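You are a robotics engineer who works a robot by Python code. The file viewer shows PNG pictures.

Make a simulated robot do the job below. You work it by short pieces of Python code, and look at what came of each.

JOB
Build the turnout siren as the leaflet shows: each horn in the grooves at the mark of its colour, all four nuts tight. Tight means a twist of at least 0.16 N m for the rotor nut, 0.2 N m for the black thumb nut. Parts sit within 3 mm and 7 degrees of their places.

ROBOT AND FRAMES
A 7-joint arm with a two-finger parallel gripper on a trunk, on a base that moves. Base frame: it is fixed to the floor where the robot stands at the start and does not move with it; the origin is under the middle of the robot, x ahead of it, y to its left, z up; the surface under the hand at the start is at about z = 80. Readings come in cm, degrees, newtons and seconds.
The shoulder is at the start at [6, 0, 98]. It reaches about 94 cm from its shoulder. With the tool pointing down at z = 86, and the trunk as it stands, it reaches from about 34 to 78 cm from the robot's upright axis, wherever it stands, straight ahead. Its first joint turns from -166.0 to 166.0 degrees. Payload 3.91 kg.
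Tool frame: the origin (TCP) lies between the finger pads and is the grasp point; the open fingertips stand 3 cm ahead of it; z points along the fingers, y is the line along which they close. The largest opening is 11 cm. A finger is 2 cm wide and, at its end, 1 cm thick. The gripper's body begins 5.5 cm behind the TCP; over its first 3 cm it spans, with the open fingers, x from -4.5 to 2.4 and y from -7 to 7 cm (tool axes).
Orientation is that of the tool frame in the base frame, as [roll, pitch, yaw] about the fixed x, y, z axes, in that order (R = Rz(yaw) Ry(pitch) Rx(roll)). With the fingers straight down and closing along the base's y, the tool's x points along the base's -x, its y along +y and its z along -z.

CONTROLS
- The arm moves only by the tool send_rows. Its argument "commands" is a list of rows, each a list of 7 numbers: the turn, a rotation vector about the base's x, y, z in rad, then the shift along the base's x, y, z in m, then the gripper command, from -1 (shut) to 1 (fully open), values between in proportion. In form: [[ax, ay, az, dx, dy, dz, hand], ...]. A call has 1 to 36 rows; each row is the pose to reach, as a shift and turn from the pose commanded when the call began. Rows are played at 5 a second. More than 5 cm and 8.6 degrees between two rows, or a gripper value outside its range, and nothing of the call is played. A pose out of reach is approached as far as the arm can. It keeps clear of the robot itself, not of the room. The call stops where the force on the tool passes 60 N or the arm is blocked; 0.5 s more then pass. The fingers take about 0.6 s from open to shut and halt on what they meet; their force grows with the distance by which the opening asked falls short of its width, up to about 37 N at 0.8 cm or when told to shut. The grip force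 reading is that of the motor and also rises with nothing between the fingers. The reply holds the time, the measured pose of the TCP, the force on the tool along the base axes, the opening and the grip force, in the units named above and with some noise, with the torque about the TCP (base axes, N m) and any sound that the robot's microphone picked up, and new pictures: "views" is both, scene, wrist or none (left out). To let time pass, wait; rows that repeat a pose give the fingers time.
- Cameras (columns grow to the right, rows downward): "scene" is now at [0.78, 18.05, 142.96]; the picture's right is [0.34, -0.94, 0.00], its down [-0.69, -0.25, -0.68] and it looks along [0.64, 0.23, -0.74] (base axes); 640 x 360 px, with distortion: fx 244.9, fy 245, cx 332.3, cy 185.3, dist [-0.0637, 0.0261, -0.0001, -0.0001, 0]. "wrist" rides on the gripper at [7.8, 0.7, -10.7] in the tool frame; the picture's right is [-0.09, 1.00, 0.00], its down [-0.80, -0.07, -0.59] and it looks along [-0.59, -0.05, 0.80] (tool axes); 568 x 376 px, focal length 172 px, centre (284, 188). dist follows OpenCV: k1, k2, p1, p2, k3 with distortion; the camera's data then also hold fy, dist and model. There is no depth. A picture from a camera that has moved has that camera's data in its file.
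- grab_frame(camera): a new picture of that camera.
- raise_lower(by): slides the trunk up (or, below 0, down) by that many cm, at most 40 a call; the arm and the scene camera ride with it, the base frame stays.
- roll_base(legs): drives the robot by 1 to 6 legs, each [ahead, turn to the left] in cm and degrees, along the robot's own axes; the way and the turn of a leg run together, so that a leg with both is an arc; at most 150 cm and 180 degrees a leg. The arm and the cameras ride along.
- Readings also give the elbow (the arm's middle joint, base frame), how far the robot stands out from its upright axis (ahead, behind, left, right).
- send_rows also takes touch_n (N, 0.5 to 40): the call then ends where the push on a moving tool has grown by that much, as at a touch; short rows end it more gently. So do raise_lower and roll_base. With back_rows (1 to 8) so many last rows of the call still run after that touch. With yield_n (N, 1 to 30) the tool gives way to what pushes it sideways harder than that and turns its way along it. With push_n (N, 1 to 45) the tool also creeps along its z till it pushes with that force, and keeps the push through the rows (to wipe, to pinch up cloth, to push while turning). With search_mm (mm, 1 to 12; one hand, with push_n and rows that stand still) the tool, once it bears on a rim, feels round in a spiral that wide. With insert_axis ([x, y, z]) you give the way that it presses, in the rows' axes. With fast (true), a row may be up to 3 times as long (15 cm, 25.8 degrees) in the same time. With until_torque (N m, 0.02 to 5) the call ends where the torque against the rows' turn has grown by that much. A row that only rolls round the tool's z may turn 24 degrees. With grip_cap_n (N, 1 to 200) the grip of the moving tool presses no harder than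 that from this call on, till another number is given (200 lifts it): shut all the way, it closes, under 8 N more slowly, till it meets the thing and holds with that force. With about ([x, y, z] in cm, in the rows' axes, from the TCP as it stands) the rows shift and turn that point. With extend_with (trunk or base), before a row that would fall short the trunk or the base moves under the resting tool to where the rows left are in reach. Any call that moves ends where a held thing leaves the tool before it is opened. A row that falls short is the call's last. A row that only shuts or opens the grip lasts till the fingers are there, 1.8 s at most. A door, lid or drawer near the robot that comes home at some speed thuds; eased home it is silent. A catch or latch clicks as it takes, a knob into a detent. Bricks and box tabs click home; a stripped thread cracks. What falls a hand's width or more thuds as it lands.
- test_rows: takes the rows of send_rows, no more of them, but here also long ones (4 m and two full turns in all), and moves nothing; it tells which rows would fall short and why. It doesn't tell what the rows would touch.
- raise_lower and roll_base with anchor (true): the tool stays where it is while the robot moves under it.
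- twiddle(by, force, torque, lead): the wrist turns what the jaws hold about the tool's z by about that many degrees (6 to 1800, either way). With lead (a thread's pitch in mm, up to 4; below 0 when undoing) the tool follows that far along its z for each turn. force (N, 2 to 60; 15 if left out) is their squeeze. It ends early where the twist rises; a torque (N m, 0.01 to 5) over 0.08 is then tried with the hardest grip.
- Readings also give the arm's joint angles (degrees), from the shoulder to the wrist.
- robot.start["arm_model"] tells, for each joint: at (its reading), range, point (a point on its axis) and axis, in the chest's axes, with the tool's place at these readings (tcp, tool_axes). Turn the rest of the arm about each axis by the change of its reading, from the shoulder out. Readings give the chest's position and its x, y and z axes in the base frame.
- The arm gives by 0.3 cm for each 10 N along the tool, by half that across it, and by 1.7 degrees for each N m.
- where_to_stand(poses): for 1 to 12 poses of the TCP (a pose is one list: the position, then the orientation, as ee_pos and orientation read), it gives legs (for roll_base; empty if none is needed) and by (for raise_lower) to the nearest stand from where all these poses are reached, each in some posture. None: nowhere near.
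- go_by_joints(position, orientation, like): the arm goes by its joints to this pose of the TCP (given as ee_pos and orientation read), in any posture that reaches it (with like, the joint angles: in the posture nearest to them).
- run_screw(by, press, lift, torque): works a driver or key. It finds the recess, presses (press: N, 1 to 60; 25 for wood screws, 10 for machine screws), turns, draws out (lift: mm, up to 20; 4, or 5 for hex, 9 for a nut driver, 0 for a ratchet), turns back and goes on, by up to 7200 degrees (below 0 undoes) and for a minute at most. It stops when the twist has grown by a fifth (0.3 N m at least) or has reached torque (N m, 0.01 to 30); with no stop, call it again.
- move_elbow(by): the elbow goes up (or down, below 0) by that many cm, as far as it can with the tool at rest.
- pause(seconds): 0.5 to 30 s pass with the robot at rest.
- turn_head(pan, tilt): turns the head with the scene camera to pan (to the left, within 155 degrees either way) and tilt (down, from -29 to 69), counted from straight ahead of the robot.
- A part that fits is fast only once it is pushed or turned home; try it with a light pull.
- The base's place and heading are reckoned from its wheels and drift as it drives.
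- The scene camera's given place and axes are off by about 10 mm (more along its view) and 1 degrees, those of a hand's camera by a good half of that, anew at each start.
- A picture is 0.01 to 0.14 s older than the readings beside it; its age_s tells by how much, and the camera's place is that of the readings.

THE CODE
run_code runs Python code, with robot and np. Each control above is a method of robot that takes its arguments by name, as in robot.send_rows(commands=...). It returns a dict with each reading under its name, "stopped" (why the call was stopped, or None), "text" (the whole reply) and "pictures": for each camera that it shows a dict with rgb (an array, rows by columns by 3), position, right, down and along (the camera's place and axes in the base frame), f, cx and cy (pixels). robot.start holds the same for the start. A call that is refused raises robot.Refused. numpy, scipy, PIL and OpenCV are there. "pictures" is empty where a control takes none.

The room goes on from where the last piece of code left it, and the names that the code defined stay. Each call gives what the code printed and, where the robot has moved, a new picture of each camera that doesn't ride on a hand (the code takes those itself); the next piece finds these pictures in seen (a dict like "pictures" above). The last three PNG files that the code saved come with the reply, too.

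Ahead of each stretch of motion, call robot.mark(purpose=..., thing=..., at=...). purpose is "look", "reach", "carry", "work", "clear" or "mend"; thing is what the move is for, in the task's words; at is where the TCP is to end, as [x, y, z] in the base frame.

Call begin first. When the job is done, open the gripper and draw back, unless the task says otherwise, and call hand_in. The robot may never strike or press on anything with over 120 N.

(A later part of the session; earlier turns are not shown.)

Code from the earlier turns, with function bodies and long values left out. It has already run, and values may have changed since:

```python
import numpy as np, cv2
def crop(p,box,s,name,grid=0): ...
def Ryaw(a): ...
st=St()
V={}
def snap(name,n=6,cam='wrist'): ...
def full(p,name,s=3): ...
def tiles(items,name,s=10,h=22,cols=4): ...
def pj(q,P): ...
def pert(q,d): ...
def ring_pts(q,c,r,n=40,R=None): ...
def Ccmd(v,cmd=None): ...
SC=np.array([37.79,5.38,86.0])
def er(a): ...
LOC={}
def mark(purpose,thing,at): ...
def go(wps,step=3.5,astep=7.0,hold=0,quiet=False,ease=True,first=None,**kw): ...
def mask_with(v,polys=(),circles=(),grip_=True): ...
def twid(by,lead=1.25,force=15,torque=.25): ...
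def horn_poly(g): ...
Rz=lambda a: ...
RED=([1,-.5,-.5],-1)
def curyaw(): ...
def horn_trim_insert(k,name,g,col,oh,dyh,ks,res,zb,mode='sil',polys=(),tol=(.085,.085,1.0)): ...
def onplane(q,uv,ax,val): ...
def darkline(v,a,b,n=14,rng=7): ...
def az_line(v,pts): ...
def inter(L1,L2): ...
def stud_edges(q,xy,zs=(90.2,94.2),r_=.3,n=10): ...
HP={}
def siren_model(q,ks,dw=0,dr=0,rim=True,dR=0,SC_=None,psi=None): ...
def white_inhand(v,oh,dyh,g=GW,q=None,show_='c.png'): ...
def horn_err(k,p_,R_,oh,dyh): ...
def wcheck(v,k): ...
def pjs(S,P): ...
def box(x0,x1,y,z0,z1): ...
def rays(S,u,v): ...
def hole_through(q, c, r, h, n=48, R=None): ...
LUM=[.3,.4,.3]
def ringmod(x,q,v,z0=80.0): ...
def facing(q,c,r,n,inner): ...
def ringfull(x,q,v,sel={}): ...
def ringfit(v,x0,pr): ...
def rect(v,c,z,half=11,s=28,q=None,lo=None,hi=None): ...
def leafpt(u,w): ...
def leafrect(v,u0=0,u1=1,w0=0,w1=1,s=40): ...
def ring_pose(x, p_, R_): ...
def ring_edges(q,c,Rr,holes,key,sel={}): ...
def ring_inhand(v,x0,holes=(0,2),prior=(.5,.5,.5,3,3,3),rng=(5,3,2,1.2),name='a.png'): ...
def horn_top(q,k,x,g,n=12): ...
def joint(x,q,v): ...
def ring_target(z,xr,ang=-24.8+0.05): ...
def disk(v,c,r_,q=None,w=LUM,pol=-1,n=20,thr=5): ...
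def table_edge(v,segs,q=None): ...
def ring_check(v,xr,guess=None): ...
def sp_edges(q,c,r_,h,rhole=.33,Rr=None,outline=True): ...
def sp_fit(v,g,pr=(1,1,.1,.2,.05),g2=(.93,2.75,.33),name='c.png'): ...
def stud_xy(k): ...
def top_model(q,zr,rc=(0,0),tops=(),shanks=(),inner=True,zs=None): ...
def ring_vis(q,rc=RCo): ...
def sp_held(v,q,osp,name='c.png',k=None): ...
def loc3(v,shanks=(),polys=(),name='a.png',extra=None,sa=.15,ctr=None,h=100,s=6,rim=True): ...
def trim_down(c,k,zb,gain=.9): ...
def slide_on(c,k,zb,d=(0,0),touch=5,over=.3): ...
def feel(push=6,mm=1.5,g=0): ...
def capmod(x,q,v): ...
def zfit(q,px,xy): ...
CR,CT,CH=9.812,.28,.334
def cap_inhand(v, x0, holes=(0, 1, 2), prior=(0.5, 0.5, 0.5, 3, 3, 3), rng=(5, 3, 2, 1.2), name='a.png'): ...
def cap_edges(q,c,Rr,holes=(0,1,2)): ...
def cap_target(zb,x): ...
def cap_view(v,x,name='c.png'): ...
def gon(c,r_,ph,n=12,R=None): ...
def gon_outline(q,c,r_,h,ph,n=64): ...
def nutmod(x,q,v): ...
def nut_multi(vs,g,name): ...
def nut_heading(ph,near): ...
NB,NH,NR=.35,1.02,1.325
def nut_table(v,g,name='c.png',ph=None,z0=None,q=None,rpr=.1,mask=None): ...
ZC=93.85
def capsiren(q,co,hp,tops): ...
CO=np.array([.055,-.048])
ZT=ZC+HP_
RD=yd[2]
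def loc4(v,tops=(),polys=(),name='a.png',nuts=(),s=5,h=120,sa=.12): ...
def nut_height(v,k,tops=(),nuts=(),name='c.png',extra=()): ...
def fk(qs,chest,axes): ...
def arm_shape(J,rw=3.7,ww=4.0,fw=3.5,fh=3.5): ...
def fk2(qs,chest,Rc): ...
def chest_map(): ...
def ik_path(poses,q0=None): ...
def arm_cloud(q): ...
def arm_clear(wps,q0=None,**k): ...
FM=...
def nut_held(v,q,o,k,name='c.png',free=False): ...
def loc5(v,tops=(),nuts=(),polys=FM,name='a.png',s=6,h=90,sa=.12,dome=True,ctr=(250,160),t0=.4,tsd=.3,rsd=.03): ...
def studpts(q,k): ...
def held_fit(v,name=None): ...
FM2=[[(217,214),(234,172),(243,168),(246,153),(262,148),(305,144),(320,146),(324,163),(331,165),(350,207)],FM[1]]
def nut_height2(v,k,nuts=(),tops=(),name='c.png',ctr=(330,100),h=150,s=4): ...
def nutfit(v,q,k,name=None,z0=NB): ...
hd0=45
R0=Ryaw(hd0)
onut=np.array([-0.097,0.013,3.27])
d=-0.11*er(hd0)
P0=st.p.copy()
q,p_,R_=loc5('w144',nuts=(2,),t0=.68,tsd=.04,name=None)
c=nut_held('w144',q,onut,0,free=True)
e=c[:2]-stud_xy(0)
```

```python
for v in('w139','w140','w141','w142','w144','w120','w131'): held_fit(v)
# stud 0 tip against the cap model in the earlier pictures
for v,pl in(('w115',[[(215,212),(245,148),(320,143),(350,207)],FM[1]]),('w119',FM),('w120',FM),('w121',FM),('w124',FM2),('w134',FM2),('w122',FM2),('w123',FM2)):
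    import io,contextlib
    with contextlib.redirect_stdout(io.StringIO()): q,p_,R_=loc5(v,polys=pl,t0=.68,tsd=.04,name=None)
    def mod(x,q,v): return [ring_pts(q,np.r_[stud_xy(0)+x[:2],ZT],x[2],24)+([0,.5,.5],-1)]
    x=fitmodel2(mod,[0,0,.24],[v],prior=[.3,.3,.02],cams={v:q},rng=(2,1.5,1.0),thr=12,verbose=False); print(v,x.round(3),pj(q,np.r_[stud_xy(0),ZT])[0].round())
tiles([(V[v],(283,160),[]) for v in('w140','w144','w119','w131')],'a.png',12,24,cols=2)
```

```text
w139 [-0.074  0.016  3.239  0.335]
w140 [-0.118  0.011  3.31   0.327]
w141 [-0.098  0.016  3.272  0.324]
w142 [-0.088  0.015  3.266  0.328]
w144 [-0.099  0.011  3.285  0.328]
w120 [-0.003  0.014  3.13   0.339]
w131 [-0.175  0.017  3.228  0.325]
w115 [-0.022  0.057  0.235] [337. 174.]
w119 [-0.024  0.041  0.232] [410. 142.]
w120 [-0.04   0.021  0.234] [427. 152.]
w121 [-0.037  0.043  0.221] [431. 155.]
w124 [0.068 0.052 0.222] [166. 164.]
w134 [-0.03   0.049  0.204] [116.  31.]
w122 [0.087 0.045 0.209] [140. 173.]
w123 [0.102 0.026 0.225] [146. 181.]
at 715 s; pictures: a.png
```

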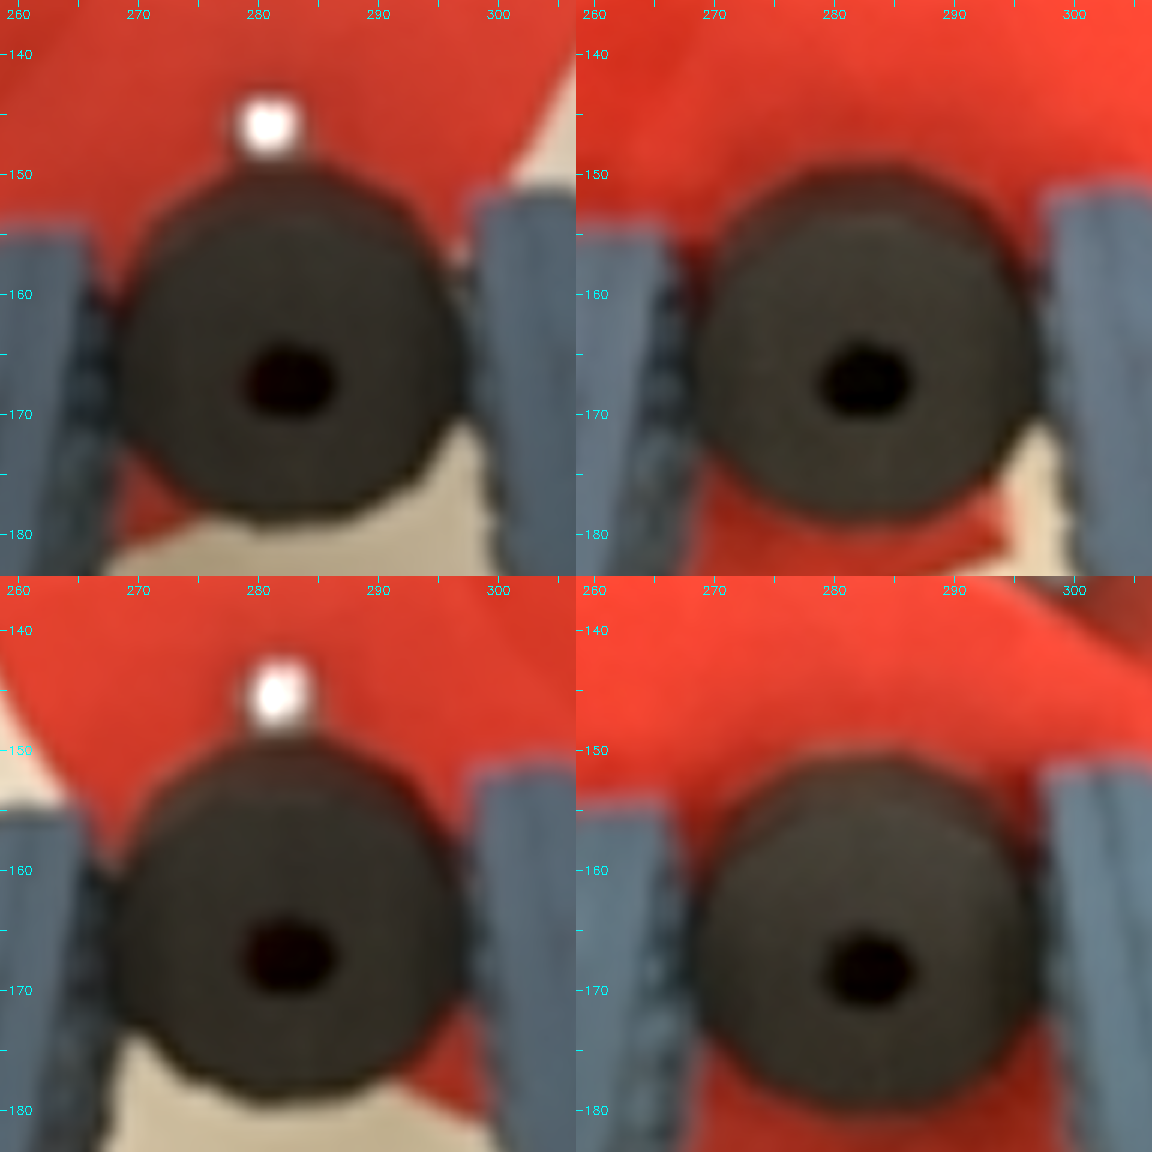

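```python
mark('work','black thumb nut',st.p+[0,0,-.45])
r=feel(5,1.5); print(r['text'])
snap('w145')
q,p_,R_=loc5('w145',nuts=(2,),t0=.68,tsd=.04,name=None); c=nut_held('w145',q,onut,0,free=True); held_fit('w145')
e=c[:2]-stud_xy(0); print('along',e@er(hd0)[:2],'left',e@er(hd0+90)[:2])
```

```text
t 732.3 stop: None | pos [37.15, 13.89, 97.84] ori [-179.9, -0.3, -134.9] F [-2.6, 0.4, 2.4] T [-0.15, 0.04, -0.02] open 2.59 ff 20.9 q [50.5, 25.5, -3.4, 131.5, 3.1, 23.0, -99.0]
    ['mean force: [-0.59, 0.53, 4.45]', "joints allow a turn about the tool's z of: [330.0, -140.0]", 'the tool went since the first touch: [0.01, 0.03, -0.05]']
    cmd [37.08 12.91 97.84] err [0. 0. 0.] [0. 0. 0.] chest [8.02, 42.42, 116.38]
time: 732.3
ee_pos: [37.15, 13.89, 97.84]
orientation: [-179.9, -0.3, -134.9]
wrist_force: [-2.6, 0.4, 2.4]
mean force: [-0.59, 0.53, 4.45]
wrist_torque: [-0.15, 0.04, -0.02]
opening: 2.59
finger_force: 20.9
joint angles: [50.5, 25.5, -3.4, 131.5, 3.1, 23.0, -99.0]
elbow: [27.11, 27.63, 148.83]
joints allow a turn about the tool's z of: [330.0, -140.0]
the tool went since the first touch: [0.01, 0.03, -0.05]
trunk travel left (down, up): [-60.9, 0.1]
robot x, y, heading: [8.27, 42.52, 2.7]
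stands out: [33.6, 25.7, 25.8, 36.8]
chest position: [8.02, 42.42, 116.38]
chest axes: [[0.999, 0.0447, 0.0003], [-0.0447, 0.999, 0.0001], [-0.0003, -0.0001, 1.0]]
head pan, tilt: [-5.1, 58.0]
fit [ 0.051  0.075 -0.001 -0.079  0.019  0.122  0.052  0.68 ] 
  sd [0.071 0.077 0.12  0.023 0.029 0.026 0.011 0.04 ] n 136 med 0.12
w145 tool - cmd [-0.093  0.029  0.118]
nut [37.051 13.03  94.688] r 1.333 in tool [-0.133  0.021  3.27 ] err [-0.049  0.059] gap -0.39
w145 [-0.073  0.027  3.16   0.325]
along 0.007307414694469118 left 0.07603362375036728
at 732 s; pictures: scene, c.png
```

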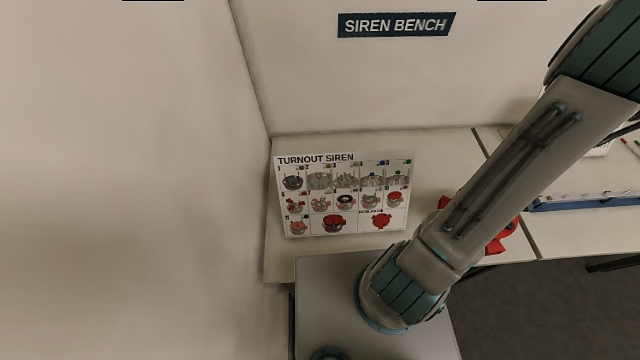

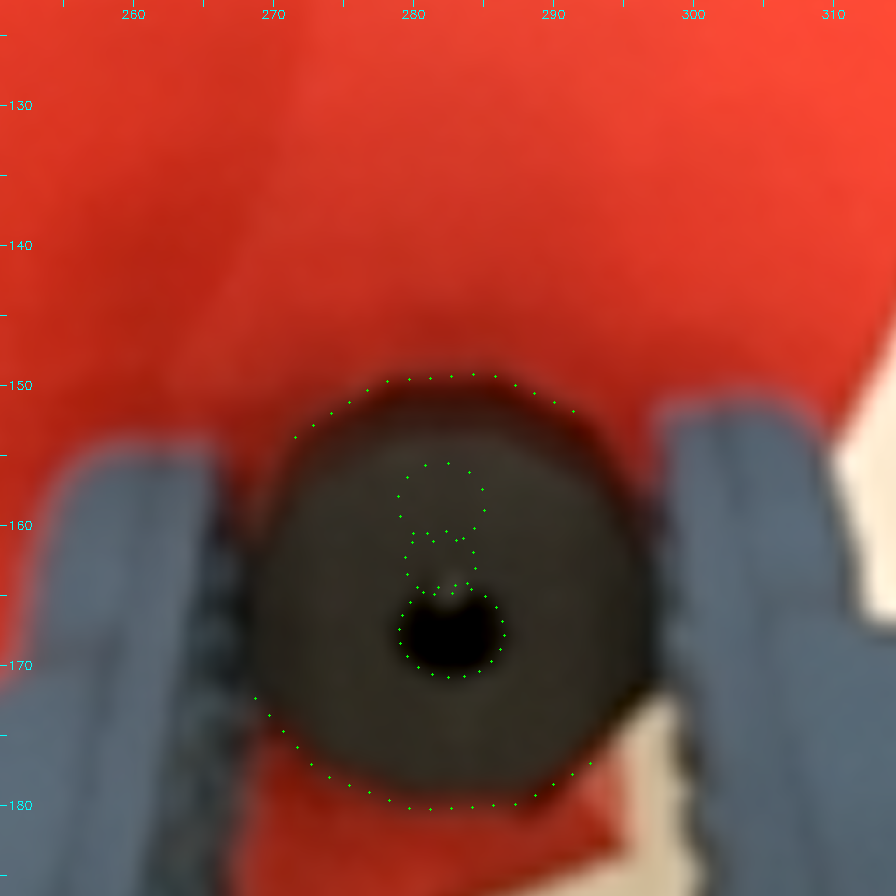

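```python
r=robot.pause(seconds=0.8); st.last=r; print(r['text'][:330])
```

```text
time: 733.1
ee_pos: [37.15, 13.89, 97.84]
orientation: [-180.0, -0.3, -134.8]
wrist_force: [-2.7, -1.2, 3.6]
mean force: [-3.51, -1.38, 3.21]
wrist_torque: [-0.17, 0.02, 0.0]
opening: 2.59
finger_force: 21.3
joint angles: [50.5, 25.5, -3.4, 131.5, 3.1, 23.0, -99.0]
elbow: [27.11, 27.63, 148.83]
trunk travel left (down, up): [-60
at 733 s; pictures: scene
```

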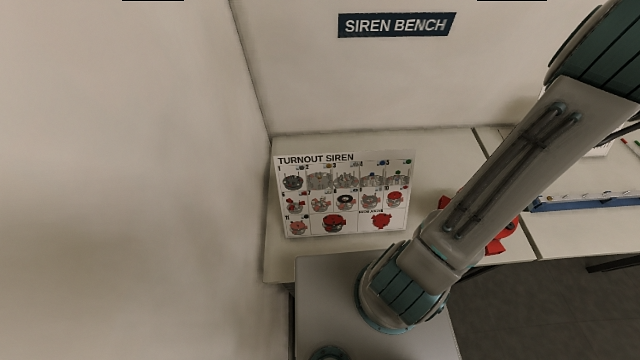

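```python
mark('work','black thumb nut',st.p+[0,0,-.1])
r=twid(360,lead=1.0,force=15,torque=.3)
snap('w146'); full(V['w146'],'b.png',2); print(curyaw(),st.p)
nut_height2('w146',0,nuts=(),ctr=(270,150),h=130)
```

```text
t 750.5 stop: None | pos [37.2, 13.94, 97.68] ori [-179.8, 0.3, 45.7] F [-0.1, 0.1, 0.3] T [-0.01, 0.0, -0.02] open 4.11 ff 0.1 q [16.9, 32.9, -42.7, 131.4, 44.9, 31.2, 41.7]
    ['mean force: [0.07, 0.12, -0.01]', 'fingers rolled: 360.0', 'strokes: 3']
   elbow [35.61, 34.45, 146.78]
-134.70000000000002 [37.12644349 12.95513402 97.68      ]
fit [-0.091 -0.031 -0.001  0.07   0.211  0.152  0.058  0.646] 
  sd [0.104 0.112 0.119 0.04  0.037 0.061 0.016 0.037] n 82 med 0.12
w146 tool - cmd [0.076 0.193 0.156]
disc bottom above cap 0.65 tips above cap 0.99 axis off [0.1  0.18] [94.5  -0.03  0.05]
at 751 s; pictures: scene, b.png, a.png, c.png
```

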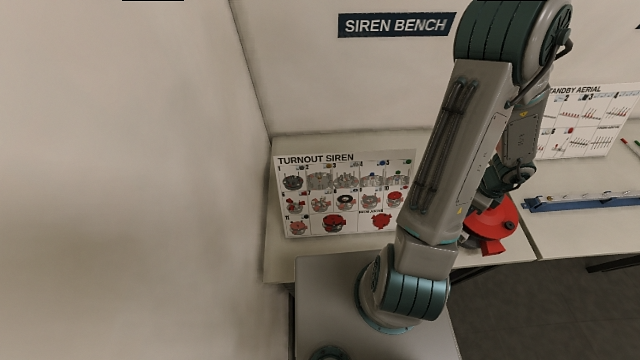

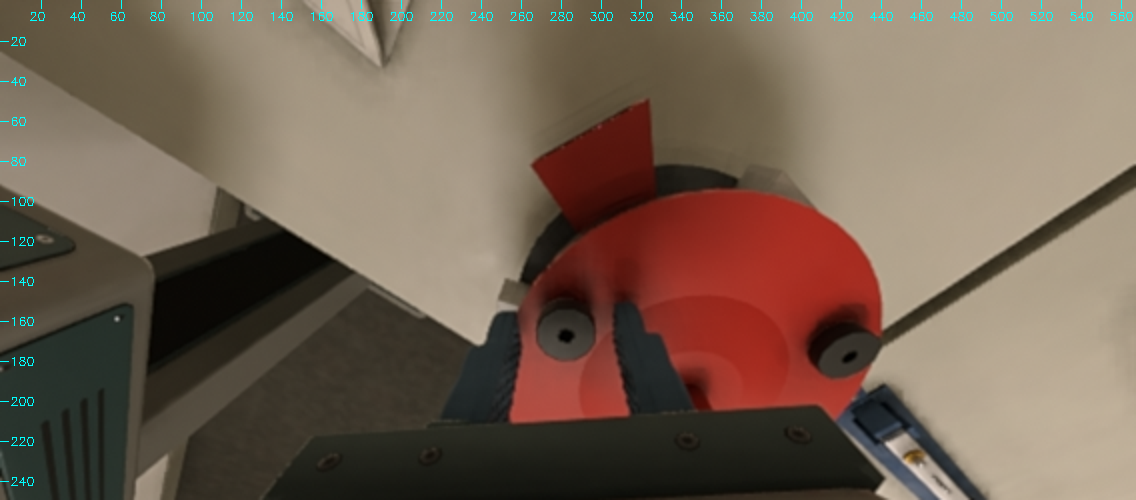

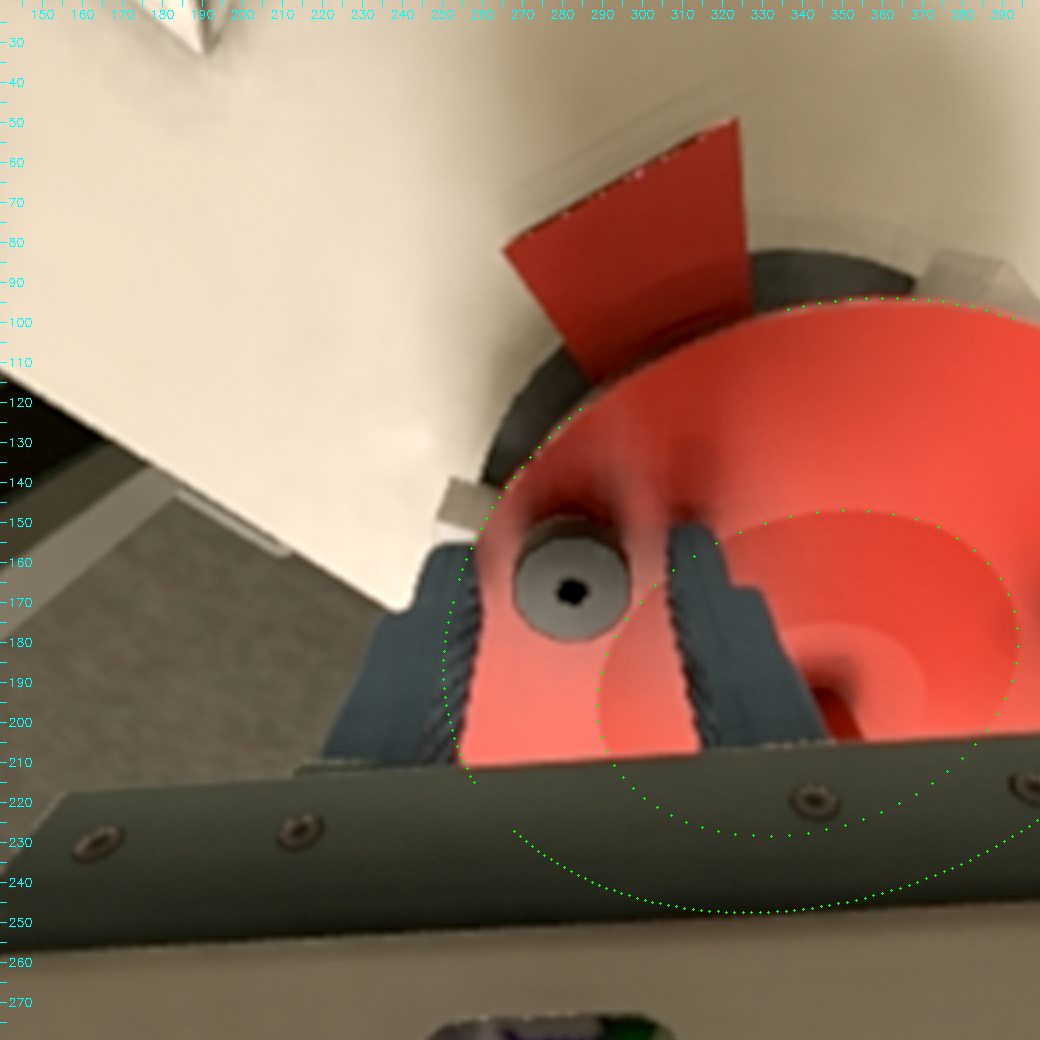

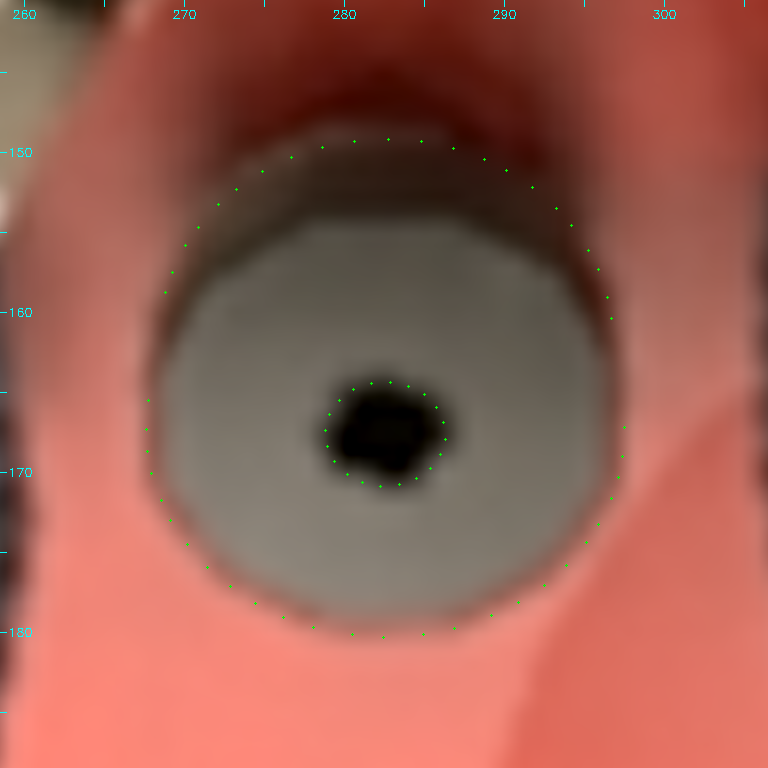

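```python
mark('work','black thumb nut',st.p+[0,0,-.3])
r=twid(1800,lead=1.0,force=15,torque=.3)
snap('w147'); full(V['w147'],'b.png',2); print(curyaw(),st.p)
nut_height2('w147',0,nuts=(),ctr=(300,150),h=130)
```

```text
t 834.8 stop: it turns too hard, or the strokes slip, at about 0.29 N m | pos [37.3, 13.94, 97.52] ori [-179.7, 0.3, 10.4] F [-0.4, -0.3, 0.8] T [0.03, 0.0, 0.02] open 4.08 ff 0.1 q [16.5, 33.8, -43.4, 131.3, 46.0, 31.8, 75.9]
    ['mean force: [-0.02, 0.08, 0.29]', 'fingers rolled: 1084.0', 'strokes: 10', 'stopped: it turns too hard, or the strokes slip, at about 0.29 N m']
   elbow [36.05, 34.45, 146.46]
-170.0 [37.22644105 12.95443589 97.52      ]
fit [-0.044  0.097 -0.001  0.011  0.113  0.064  0.08   0.696] 
  sd [0.083 0.089 0.12  0.029 0.025 0.047 0.012 0.039] n 114 med 0.12
w147 tool - cmd [-0.007  0.105  0.078]
disc bottom above cap 0.41 tips above cap 0.75 axis off [0.12 0.09] [94.26 -0.01  0.07]
at 835 s; pictures: scene, b.png, a.png, c.png
```

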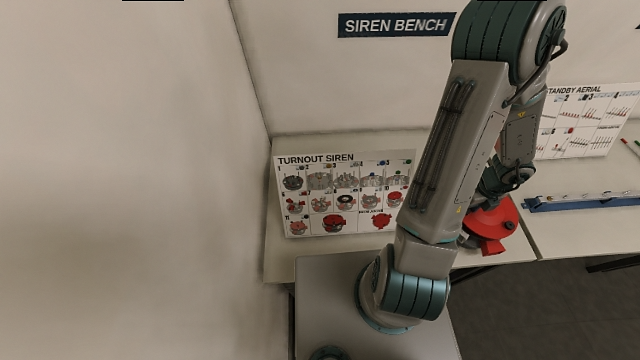

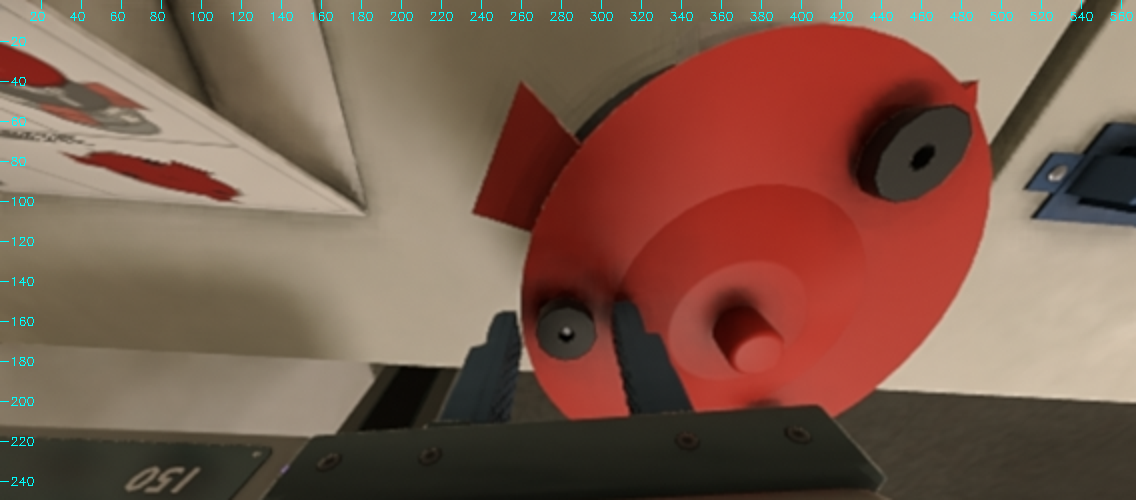

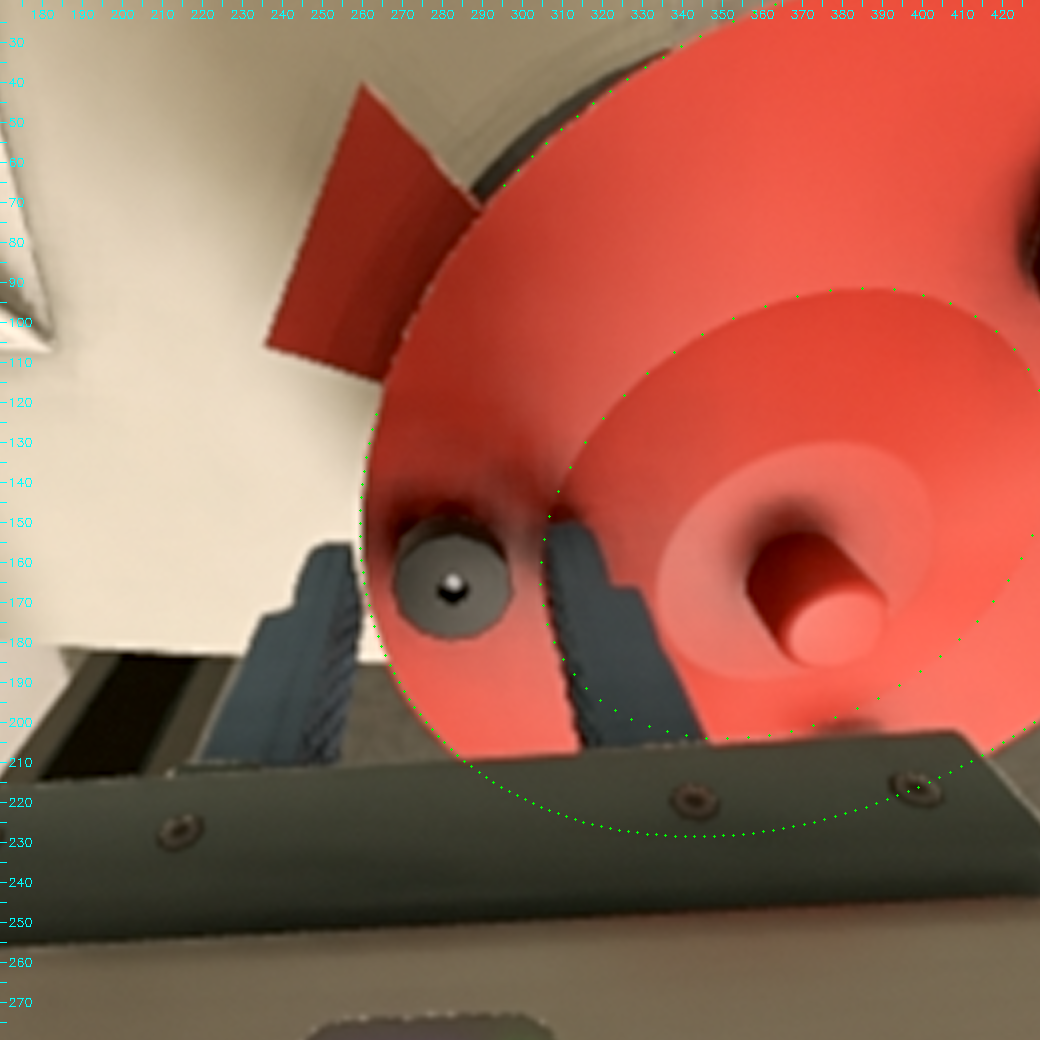

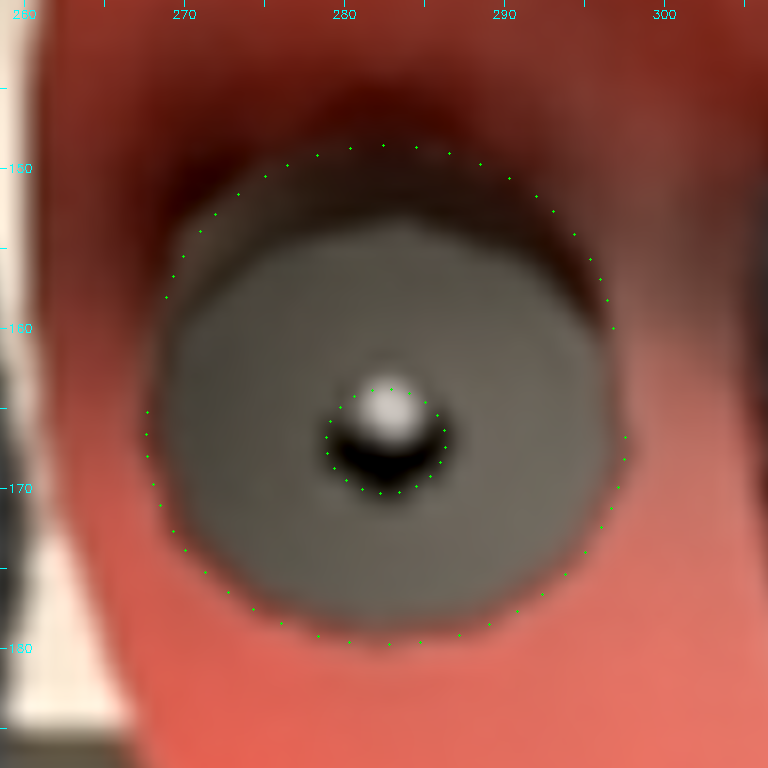

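```python
snap('w148',n=12)
for v in('w123','w134','w135','w147','w148','w133','w146'):
    I=V[v]['f32']@np.array(LUM); print(v,I[160:174,281:285].mean(1).round().astype(int))
tiles([(V[v],(283,166),[]) for v in('w123','w134','w135','w148')],'a.png',16,18,cols=2)
for v,k in(('w148',0),('w148',2),('w146',2)):
    with contextlib.redirect_stdout(io.StringIO()): q,p_,R_=loc5(v,polys=FM2,t0=.68,tsd=.04,name=None)
    nutfit(v,q,k)
```

```text
w123 [43 46 49 48 37 19 13  8  4  2  5 33 62 69]
w134 [ 43  43  42  59 100 116  87  36   3   2  17  39  51  53]
w135 [ 44  45  45  73 136 181 169  92  14   1  19  48  69  72]
w147 [ 48  49  49  61  94 113  89  41   3   3  20  42  54  56]
w148 [ 46  47  48  59  91 109  86  39   2   3  19  40  52  54]
w133 [42 44 46 47 40 22  6  3  2  1 10 39 63 69]
w146 [45 48 52 52 39 14  1  2  2  1 15 46 67 70]
w148 0 [0.434 0.02  0.066]
w148 2 [ 0.414  0.077 -0.063]
w146 2 [ 0.403  0.089 -0.037]
at 835 s; pictures: a.png
```

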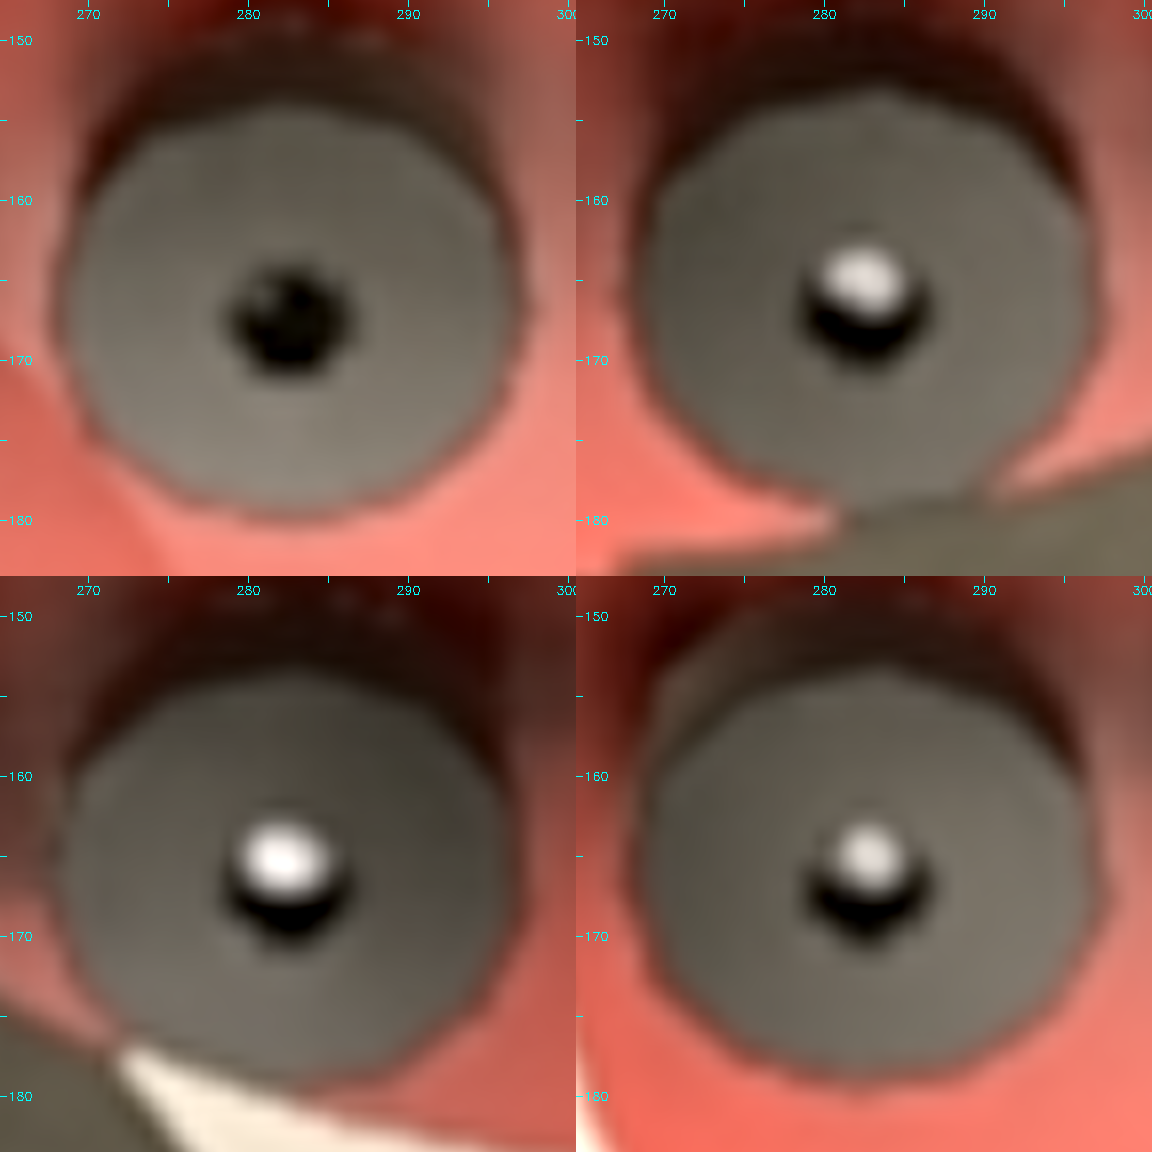

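```python
h0=curyaw(); P0=st.p.copy()
Tend=np.array([36.0,6.0,114.0])
mark('clear','black thumb nut',Tend)
wps=[(P0+[0,0,4.5],Ryaw(h0),4.1),(P0+[-0.3,-2.0,10],Ryaw(h0),8),(Tend,Ryaw(h0),11)]
r=go(wps,step=3.2,grip_cap_n=200)
snap('w149',n=8); snap('s149',n=8,cam='scene')
crop(V['w149'],(170,20,400,215),5,'a.png',20); crop(V['s149'],(250,70,640,290),3,'b.png',20); full(V['w149'],'c.png',2)
```

```text
t 836.7 stop: None | pos [35.99, 6.6, 114.05] ori [179.9, 0.2, 10.5] F [-0.1, 0.8, 0.4] T [0.03, 0.0, -0.01] open 11.0 ff 0.0 q [9.1, 22.7, -62.8, 114.8, 24.0, 56.6, 88.3]
    ["joints allow a turn about the tool's z of: [120.0, -280.0]"]
    cmd [ 36.   6. 114.] err [-0.13 -0.38  0.05] [-0.13  0.18  0.1 ] chest [8.06, 42.44, 116.39]
at 837 s; pictures: scene, a.png, b.png, c.png
```

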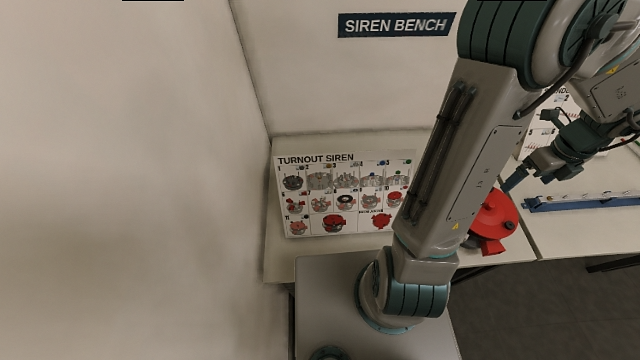

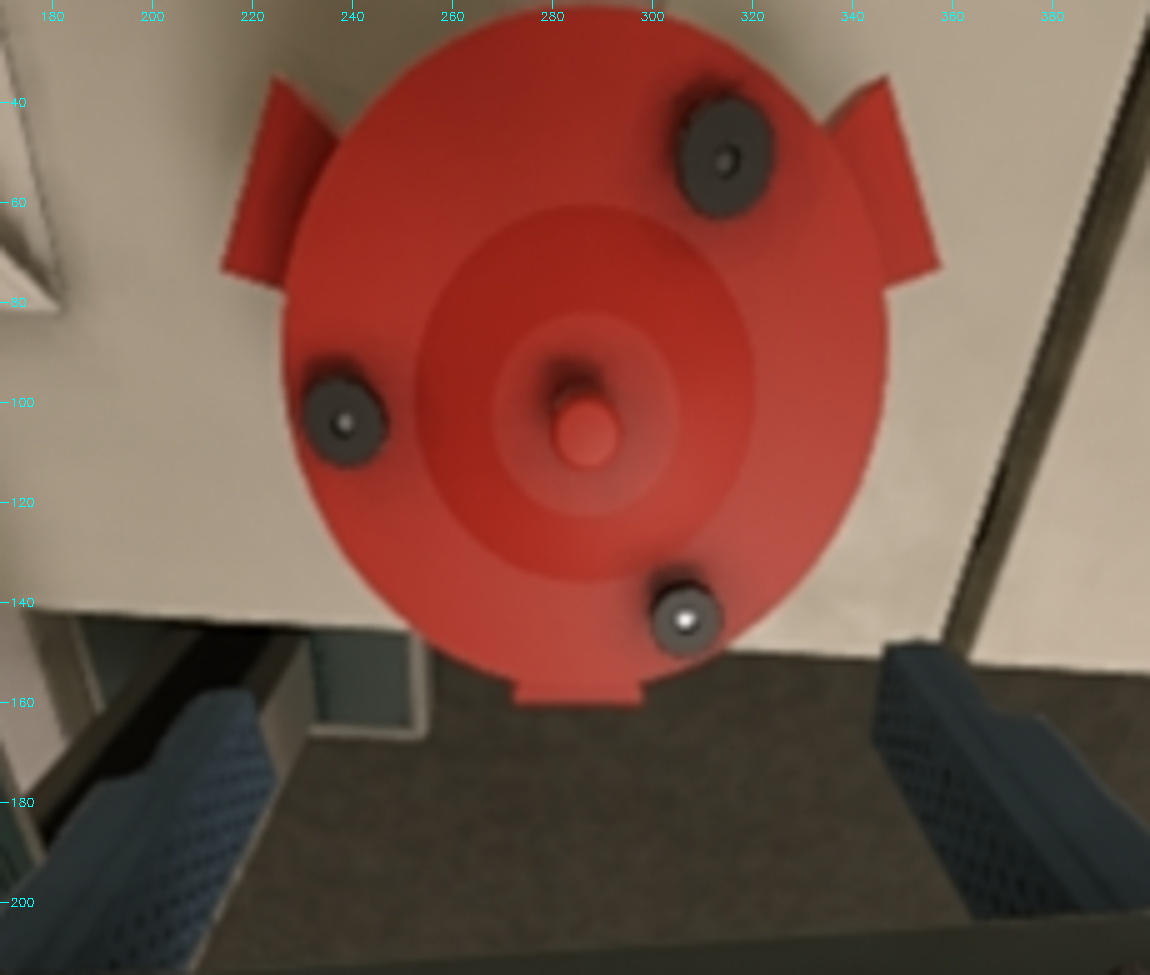

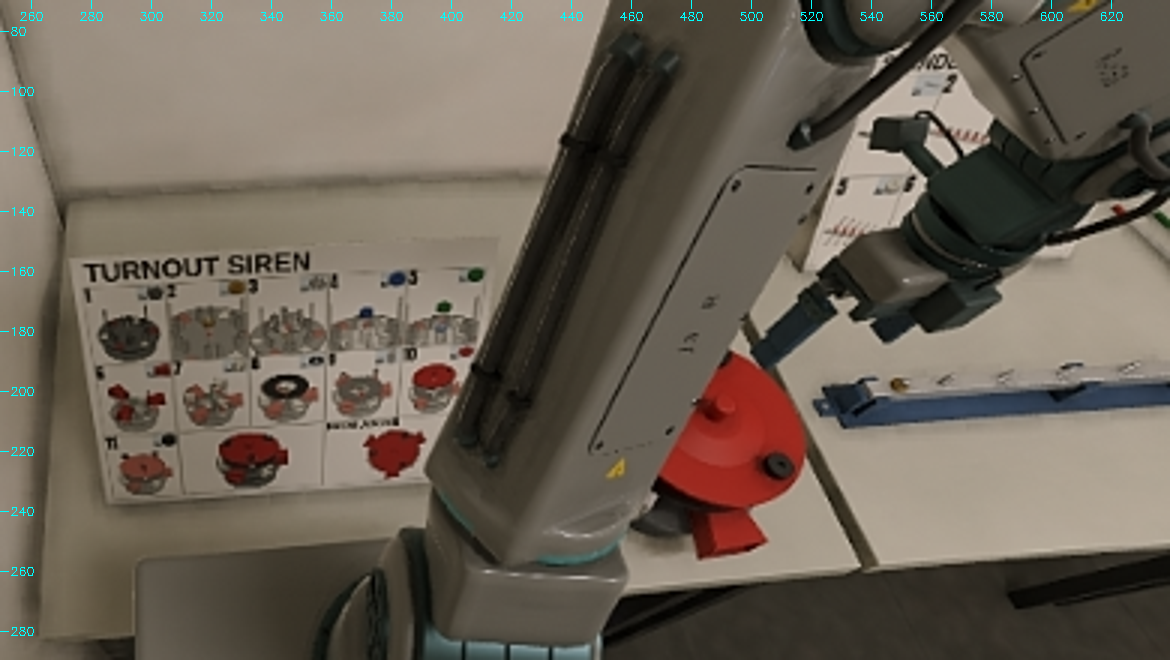

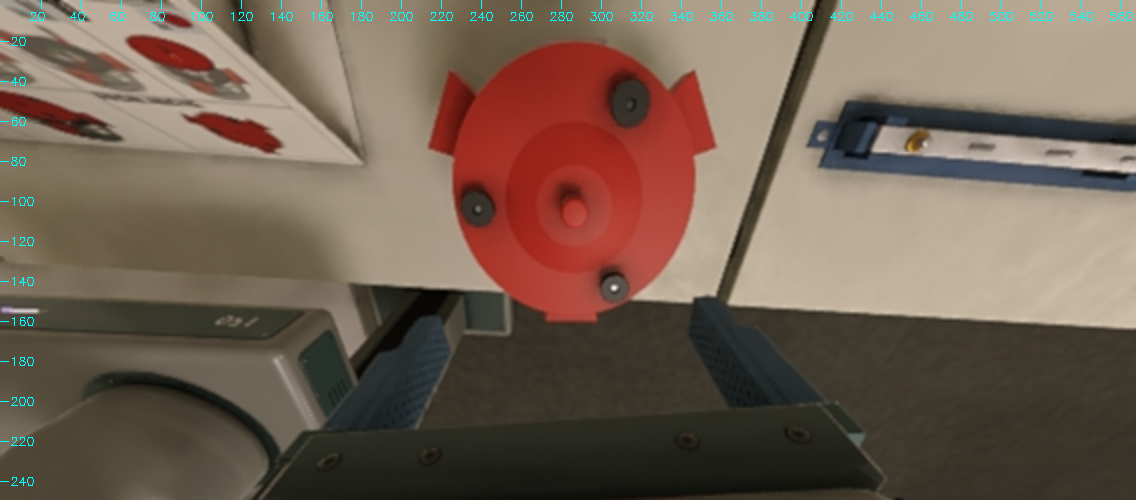

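```python
with contextlib.redirect_stdout(io.StringIO()): q,p_,R_=loc5('w149',polys=[FM[1]],t0=.68,tsd=.04,name=None,sa=.2)
print('cap vs arm reckoning',(p_-st.p).round(2))
for k in range(3): nutfit('w149',q,k)
it=[]
for v in('w149','w146','w129'):
    qq=LOC[v]; pts=[]
    for k in range(6):
        x=HP[k]; P=horn_poly(x[3:]); X=np.r_[x[:2],0]+Rz(x[2]).apply(np.c_[P,np.zeros(len(P))]); X=X[np.linalg.norm(X[:,:2]-SC[:2],axis=1)>8.5]
        pts.append(pj(qq,X+[0,0,89.6]))
    it.append((V[v],{'w149':(286,95),'w146':(340,120),'w129':(250,150)}[v],np.vstack(pts)))
tiles(it,'a.png',3,100,cols=3); print({k:np.round(HP[k][:3],1) for k in range(6)})
```

```text
cap vs arm reckoning [-0.01 -0.17  0.44]
w149 0 [0.611 0.027 0.041]
w149 1 [ 1.417  0.002 -0.084]
w149 2 [0.967 0.066 0.039]
Traceback (most recent call last):
  File "code222", line 8, in <module>
    x=HP[k]; P=horn_poly(x[3:]); X=np.r_[x[:2],0]+Rz(x[2]).apply(np.c_[P,np.zeros(len(P))]); X=X[np.linalg.norm(X[:,:2]-SC[:2],axis=1)>8.5]
      ~~^^^
KeyError: 0
at 837 s; pictures: none, as the robot has not moved
```

```python
print(HP.keys())
v='w149'; q0=Ccmd(v); cc=np.r_[SC[:2]+CO,ZC]
mask_with(v,polys=[FM[1]],grip_=False)
def mod(x,q,v):
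    q=pert(q,x[:6]); P,N=ring_pts(q,cc,CR+.04,200); return [(P,N)+RED,ring_pts(q,cc,RD,60)+([0,2,2],0)]+[ring_pts(q,np.r_[stud_xy(k),ZC+NB+1.01],1.31,32)+([1,0,0],1) for k in range(3)]
x=fitmodel2(mod,np.zeros(6),[v],prior=[.25]*3+[.5]*3,cams={v:q0},rng=(5,3,2,1.2),thr=5); LOC[v]=pert(q0,x); P149=fitmodel2.last[v]
pts=[P149]
for k in HP:
    x=HP[k]; P=horn_poly(x[3:]); X=np.r_[x[:2],0]+Rz(x[2]).apply(np.c_[P,np.zeros(len(P))]); X=X[np.linalg.norm(X[:,:2]-SC[:2],axis=1)>8.5]; pts.append(pj(LOC[v],X+[0,0,89.6]))
tiles([(V[v],(286,92),np.vstack(pts))],'a.png',7,80)
it=[]
for v,cn in(('w146',(340,120)),('w129',(250,150))):
    pts=[]
    for k in HP:
        x=HP[k]; P=horn_poly(x[3:]); X=np.r_[x[:2],0]+Rz(x[2]).apply(np.c_[P,np.zeros(len(P))]); X=X[np.linalg.norm(X[:,:2]-SC[:2],axis=1)>8.5]; pts.append(pj(LOC[v],X+[0,0,89.6]))
    it.append((V[v],cn,np.vstack(pts)))
tiles(it,'b.png',4,100,cols=2)
```

```text
dict_keys([3, 5, 1])
fit [-0.08   0.128 -0.023  0.015 -0.198  0.288] 
  sd [0.158 0.169 0.099 0.097 0.093 0.024] n 281 med 0.15
at 837 s; pictures: a.png, b.png
```

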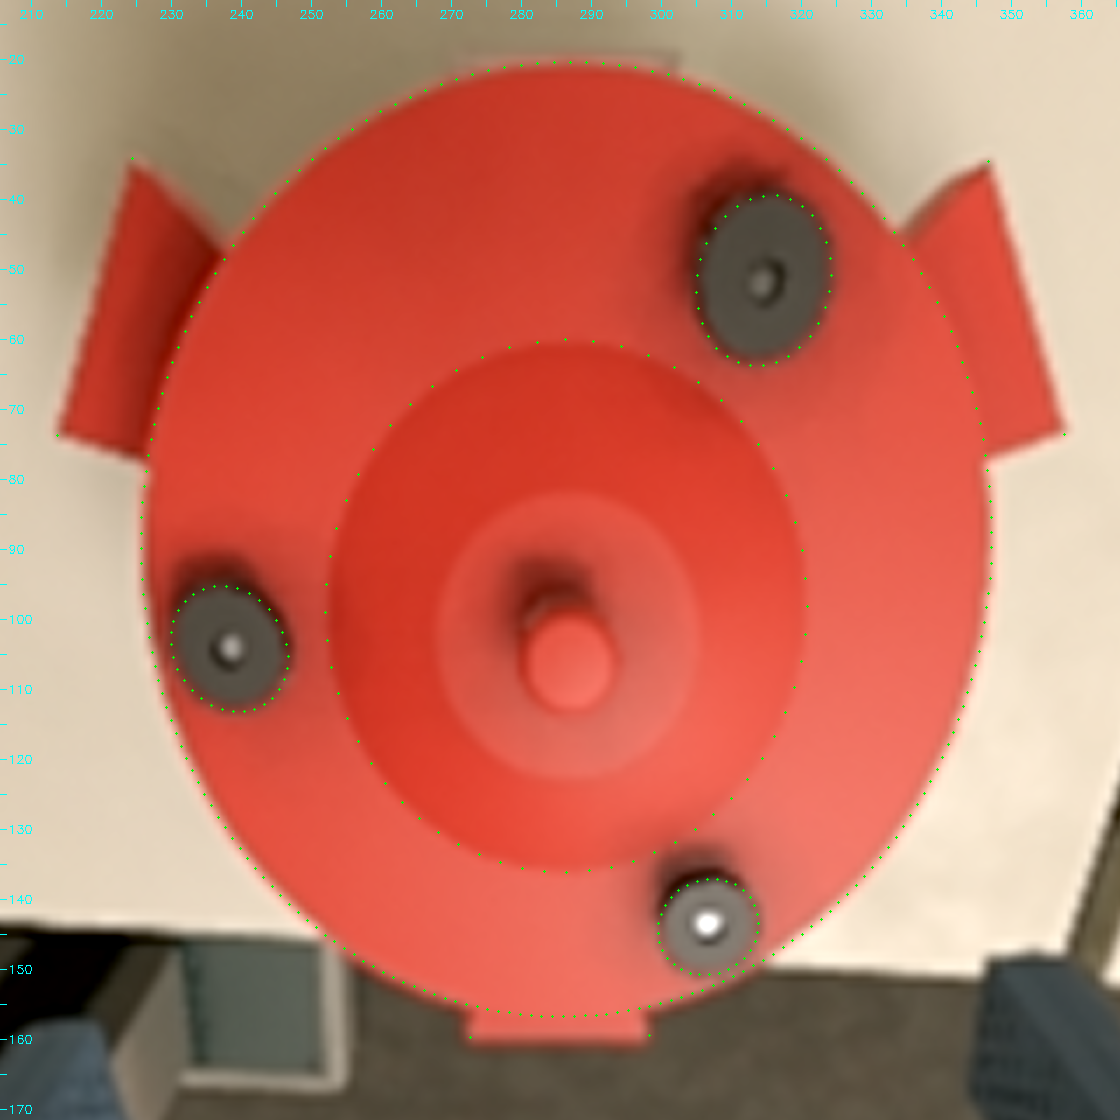

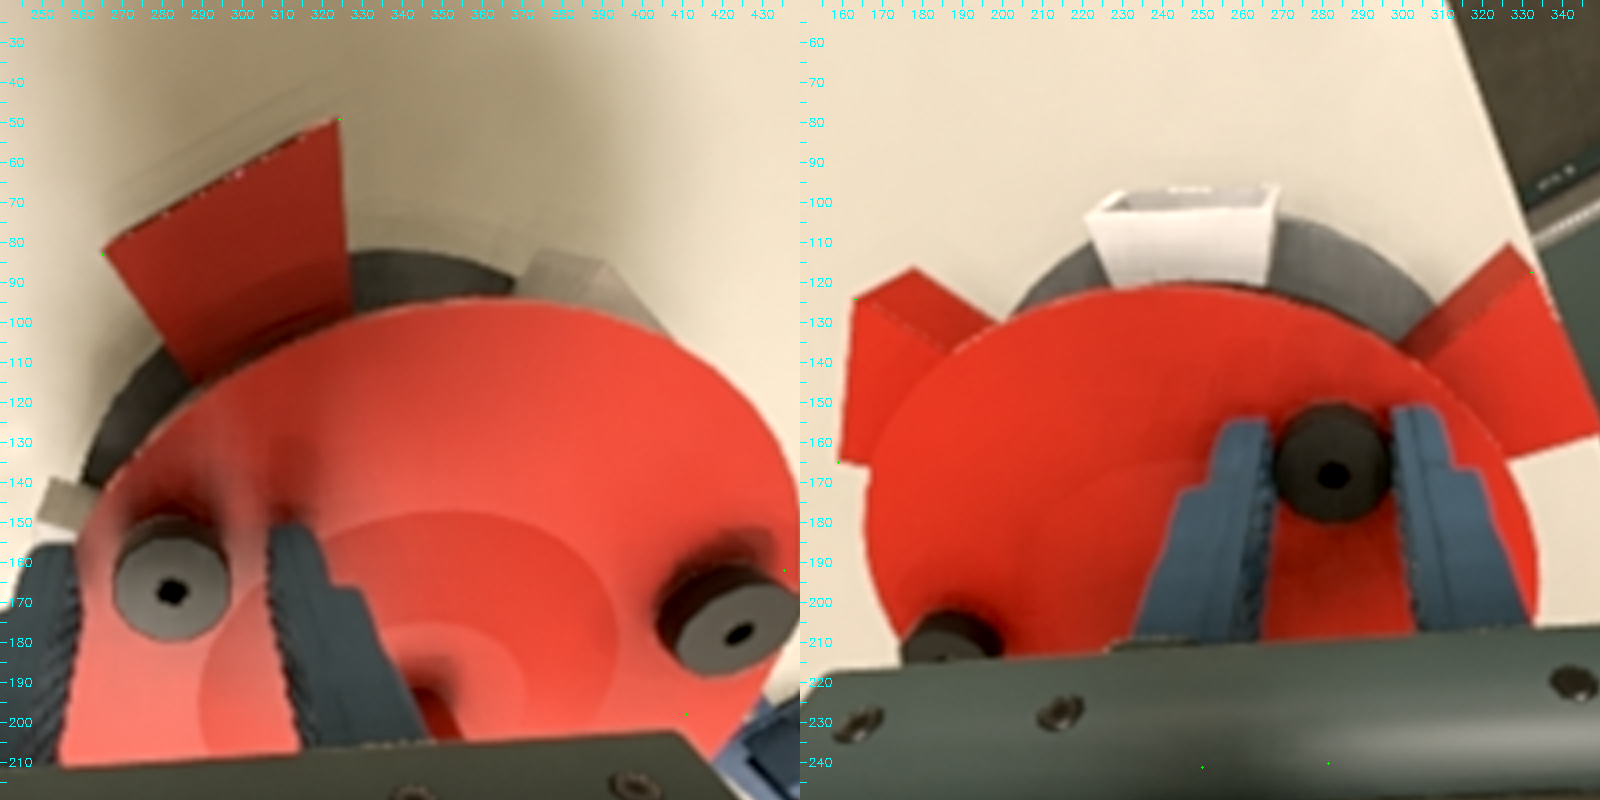

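Request:
hand_in()

```text
Handed in.
```

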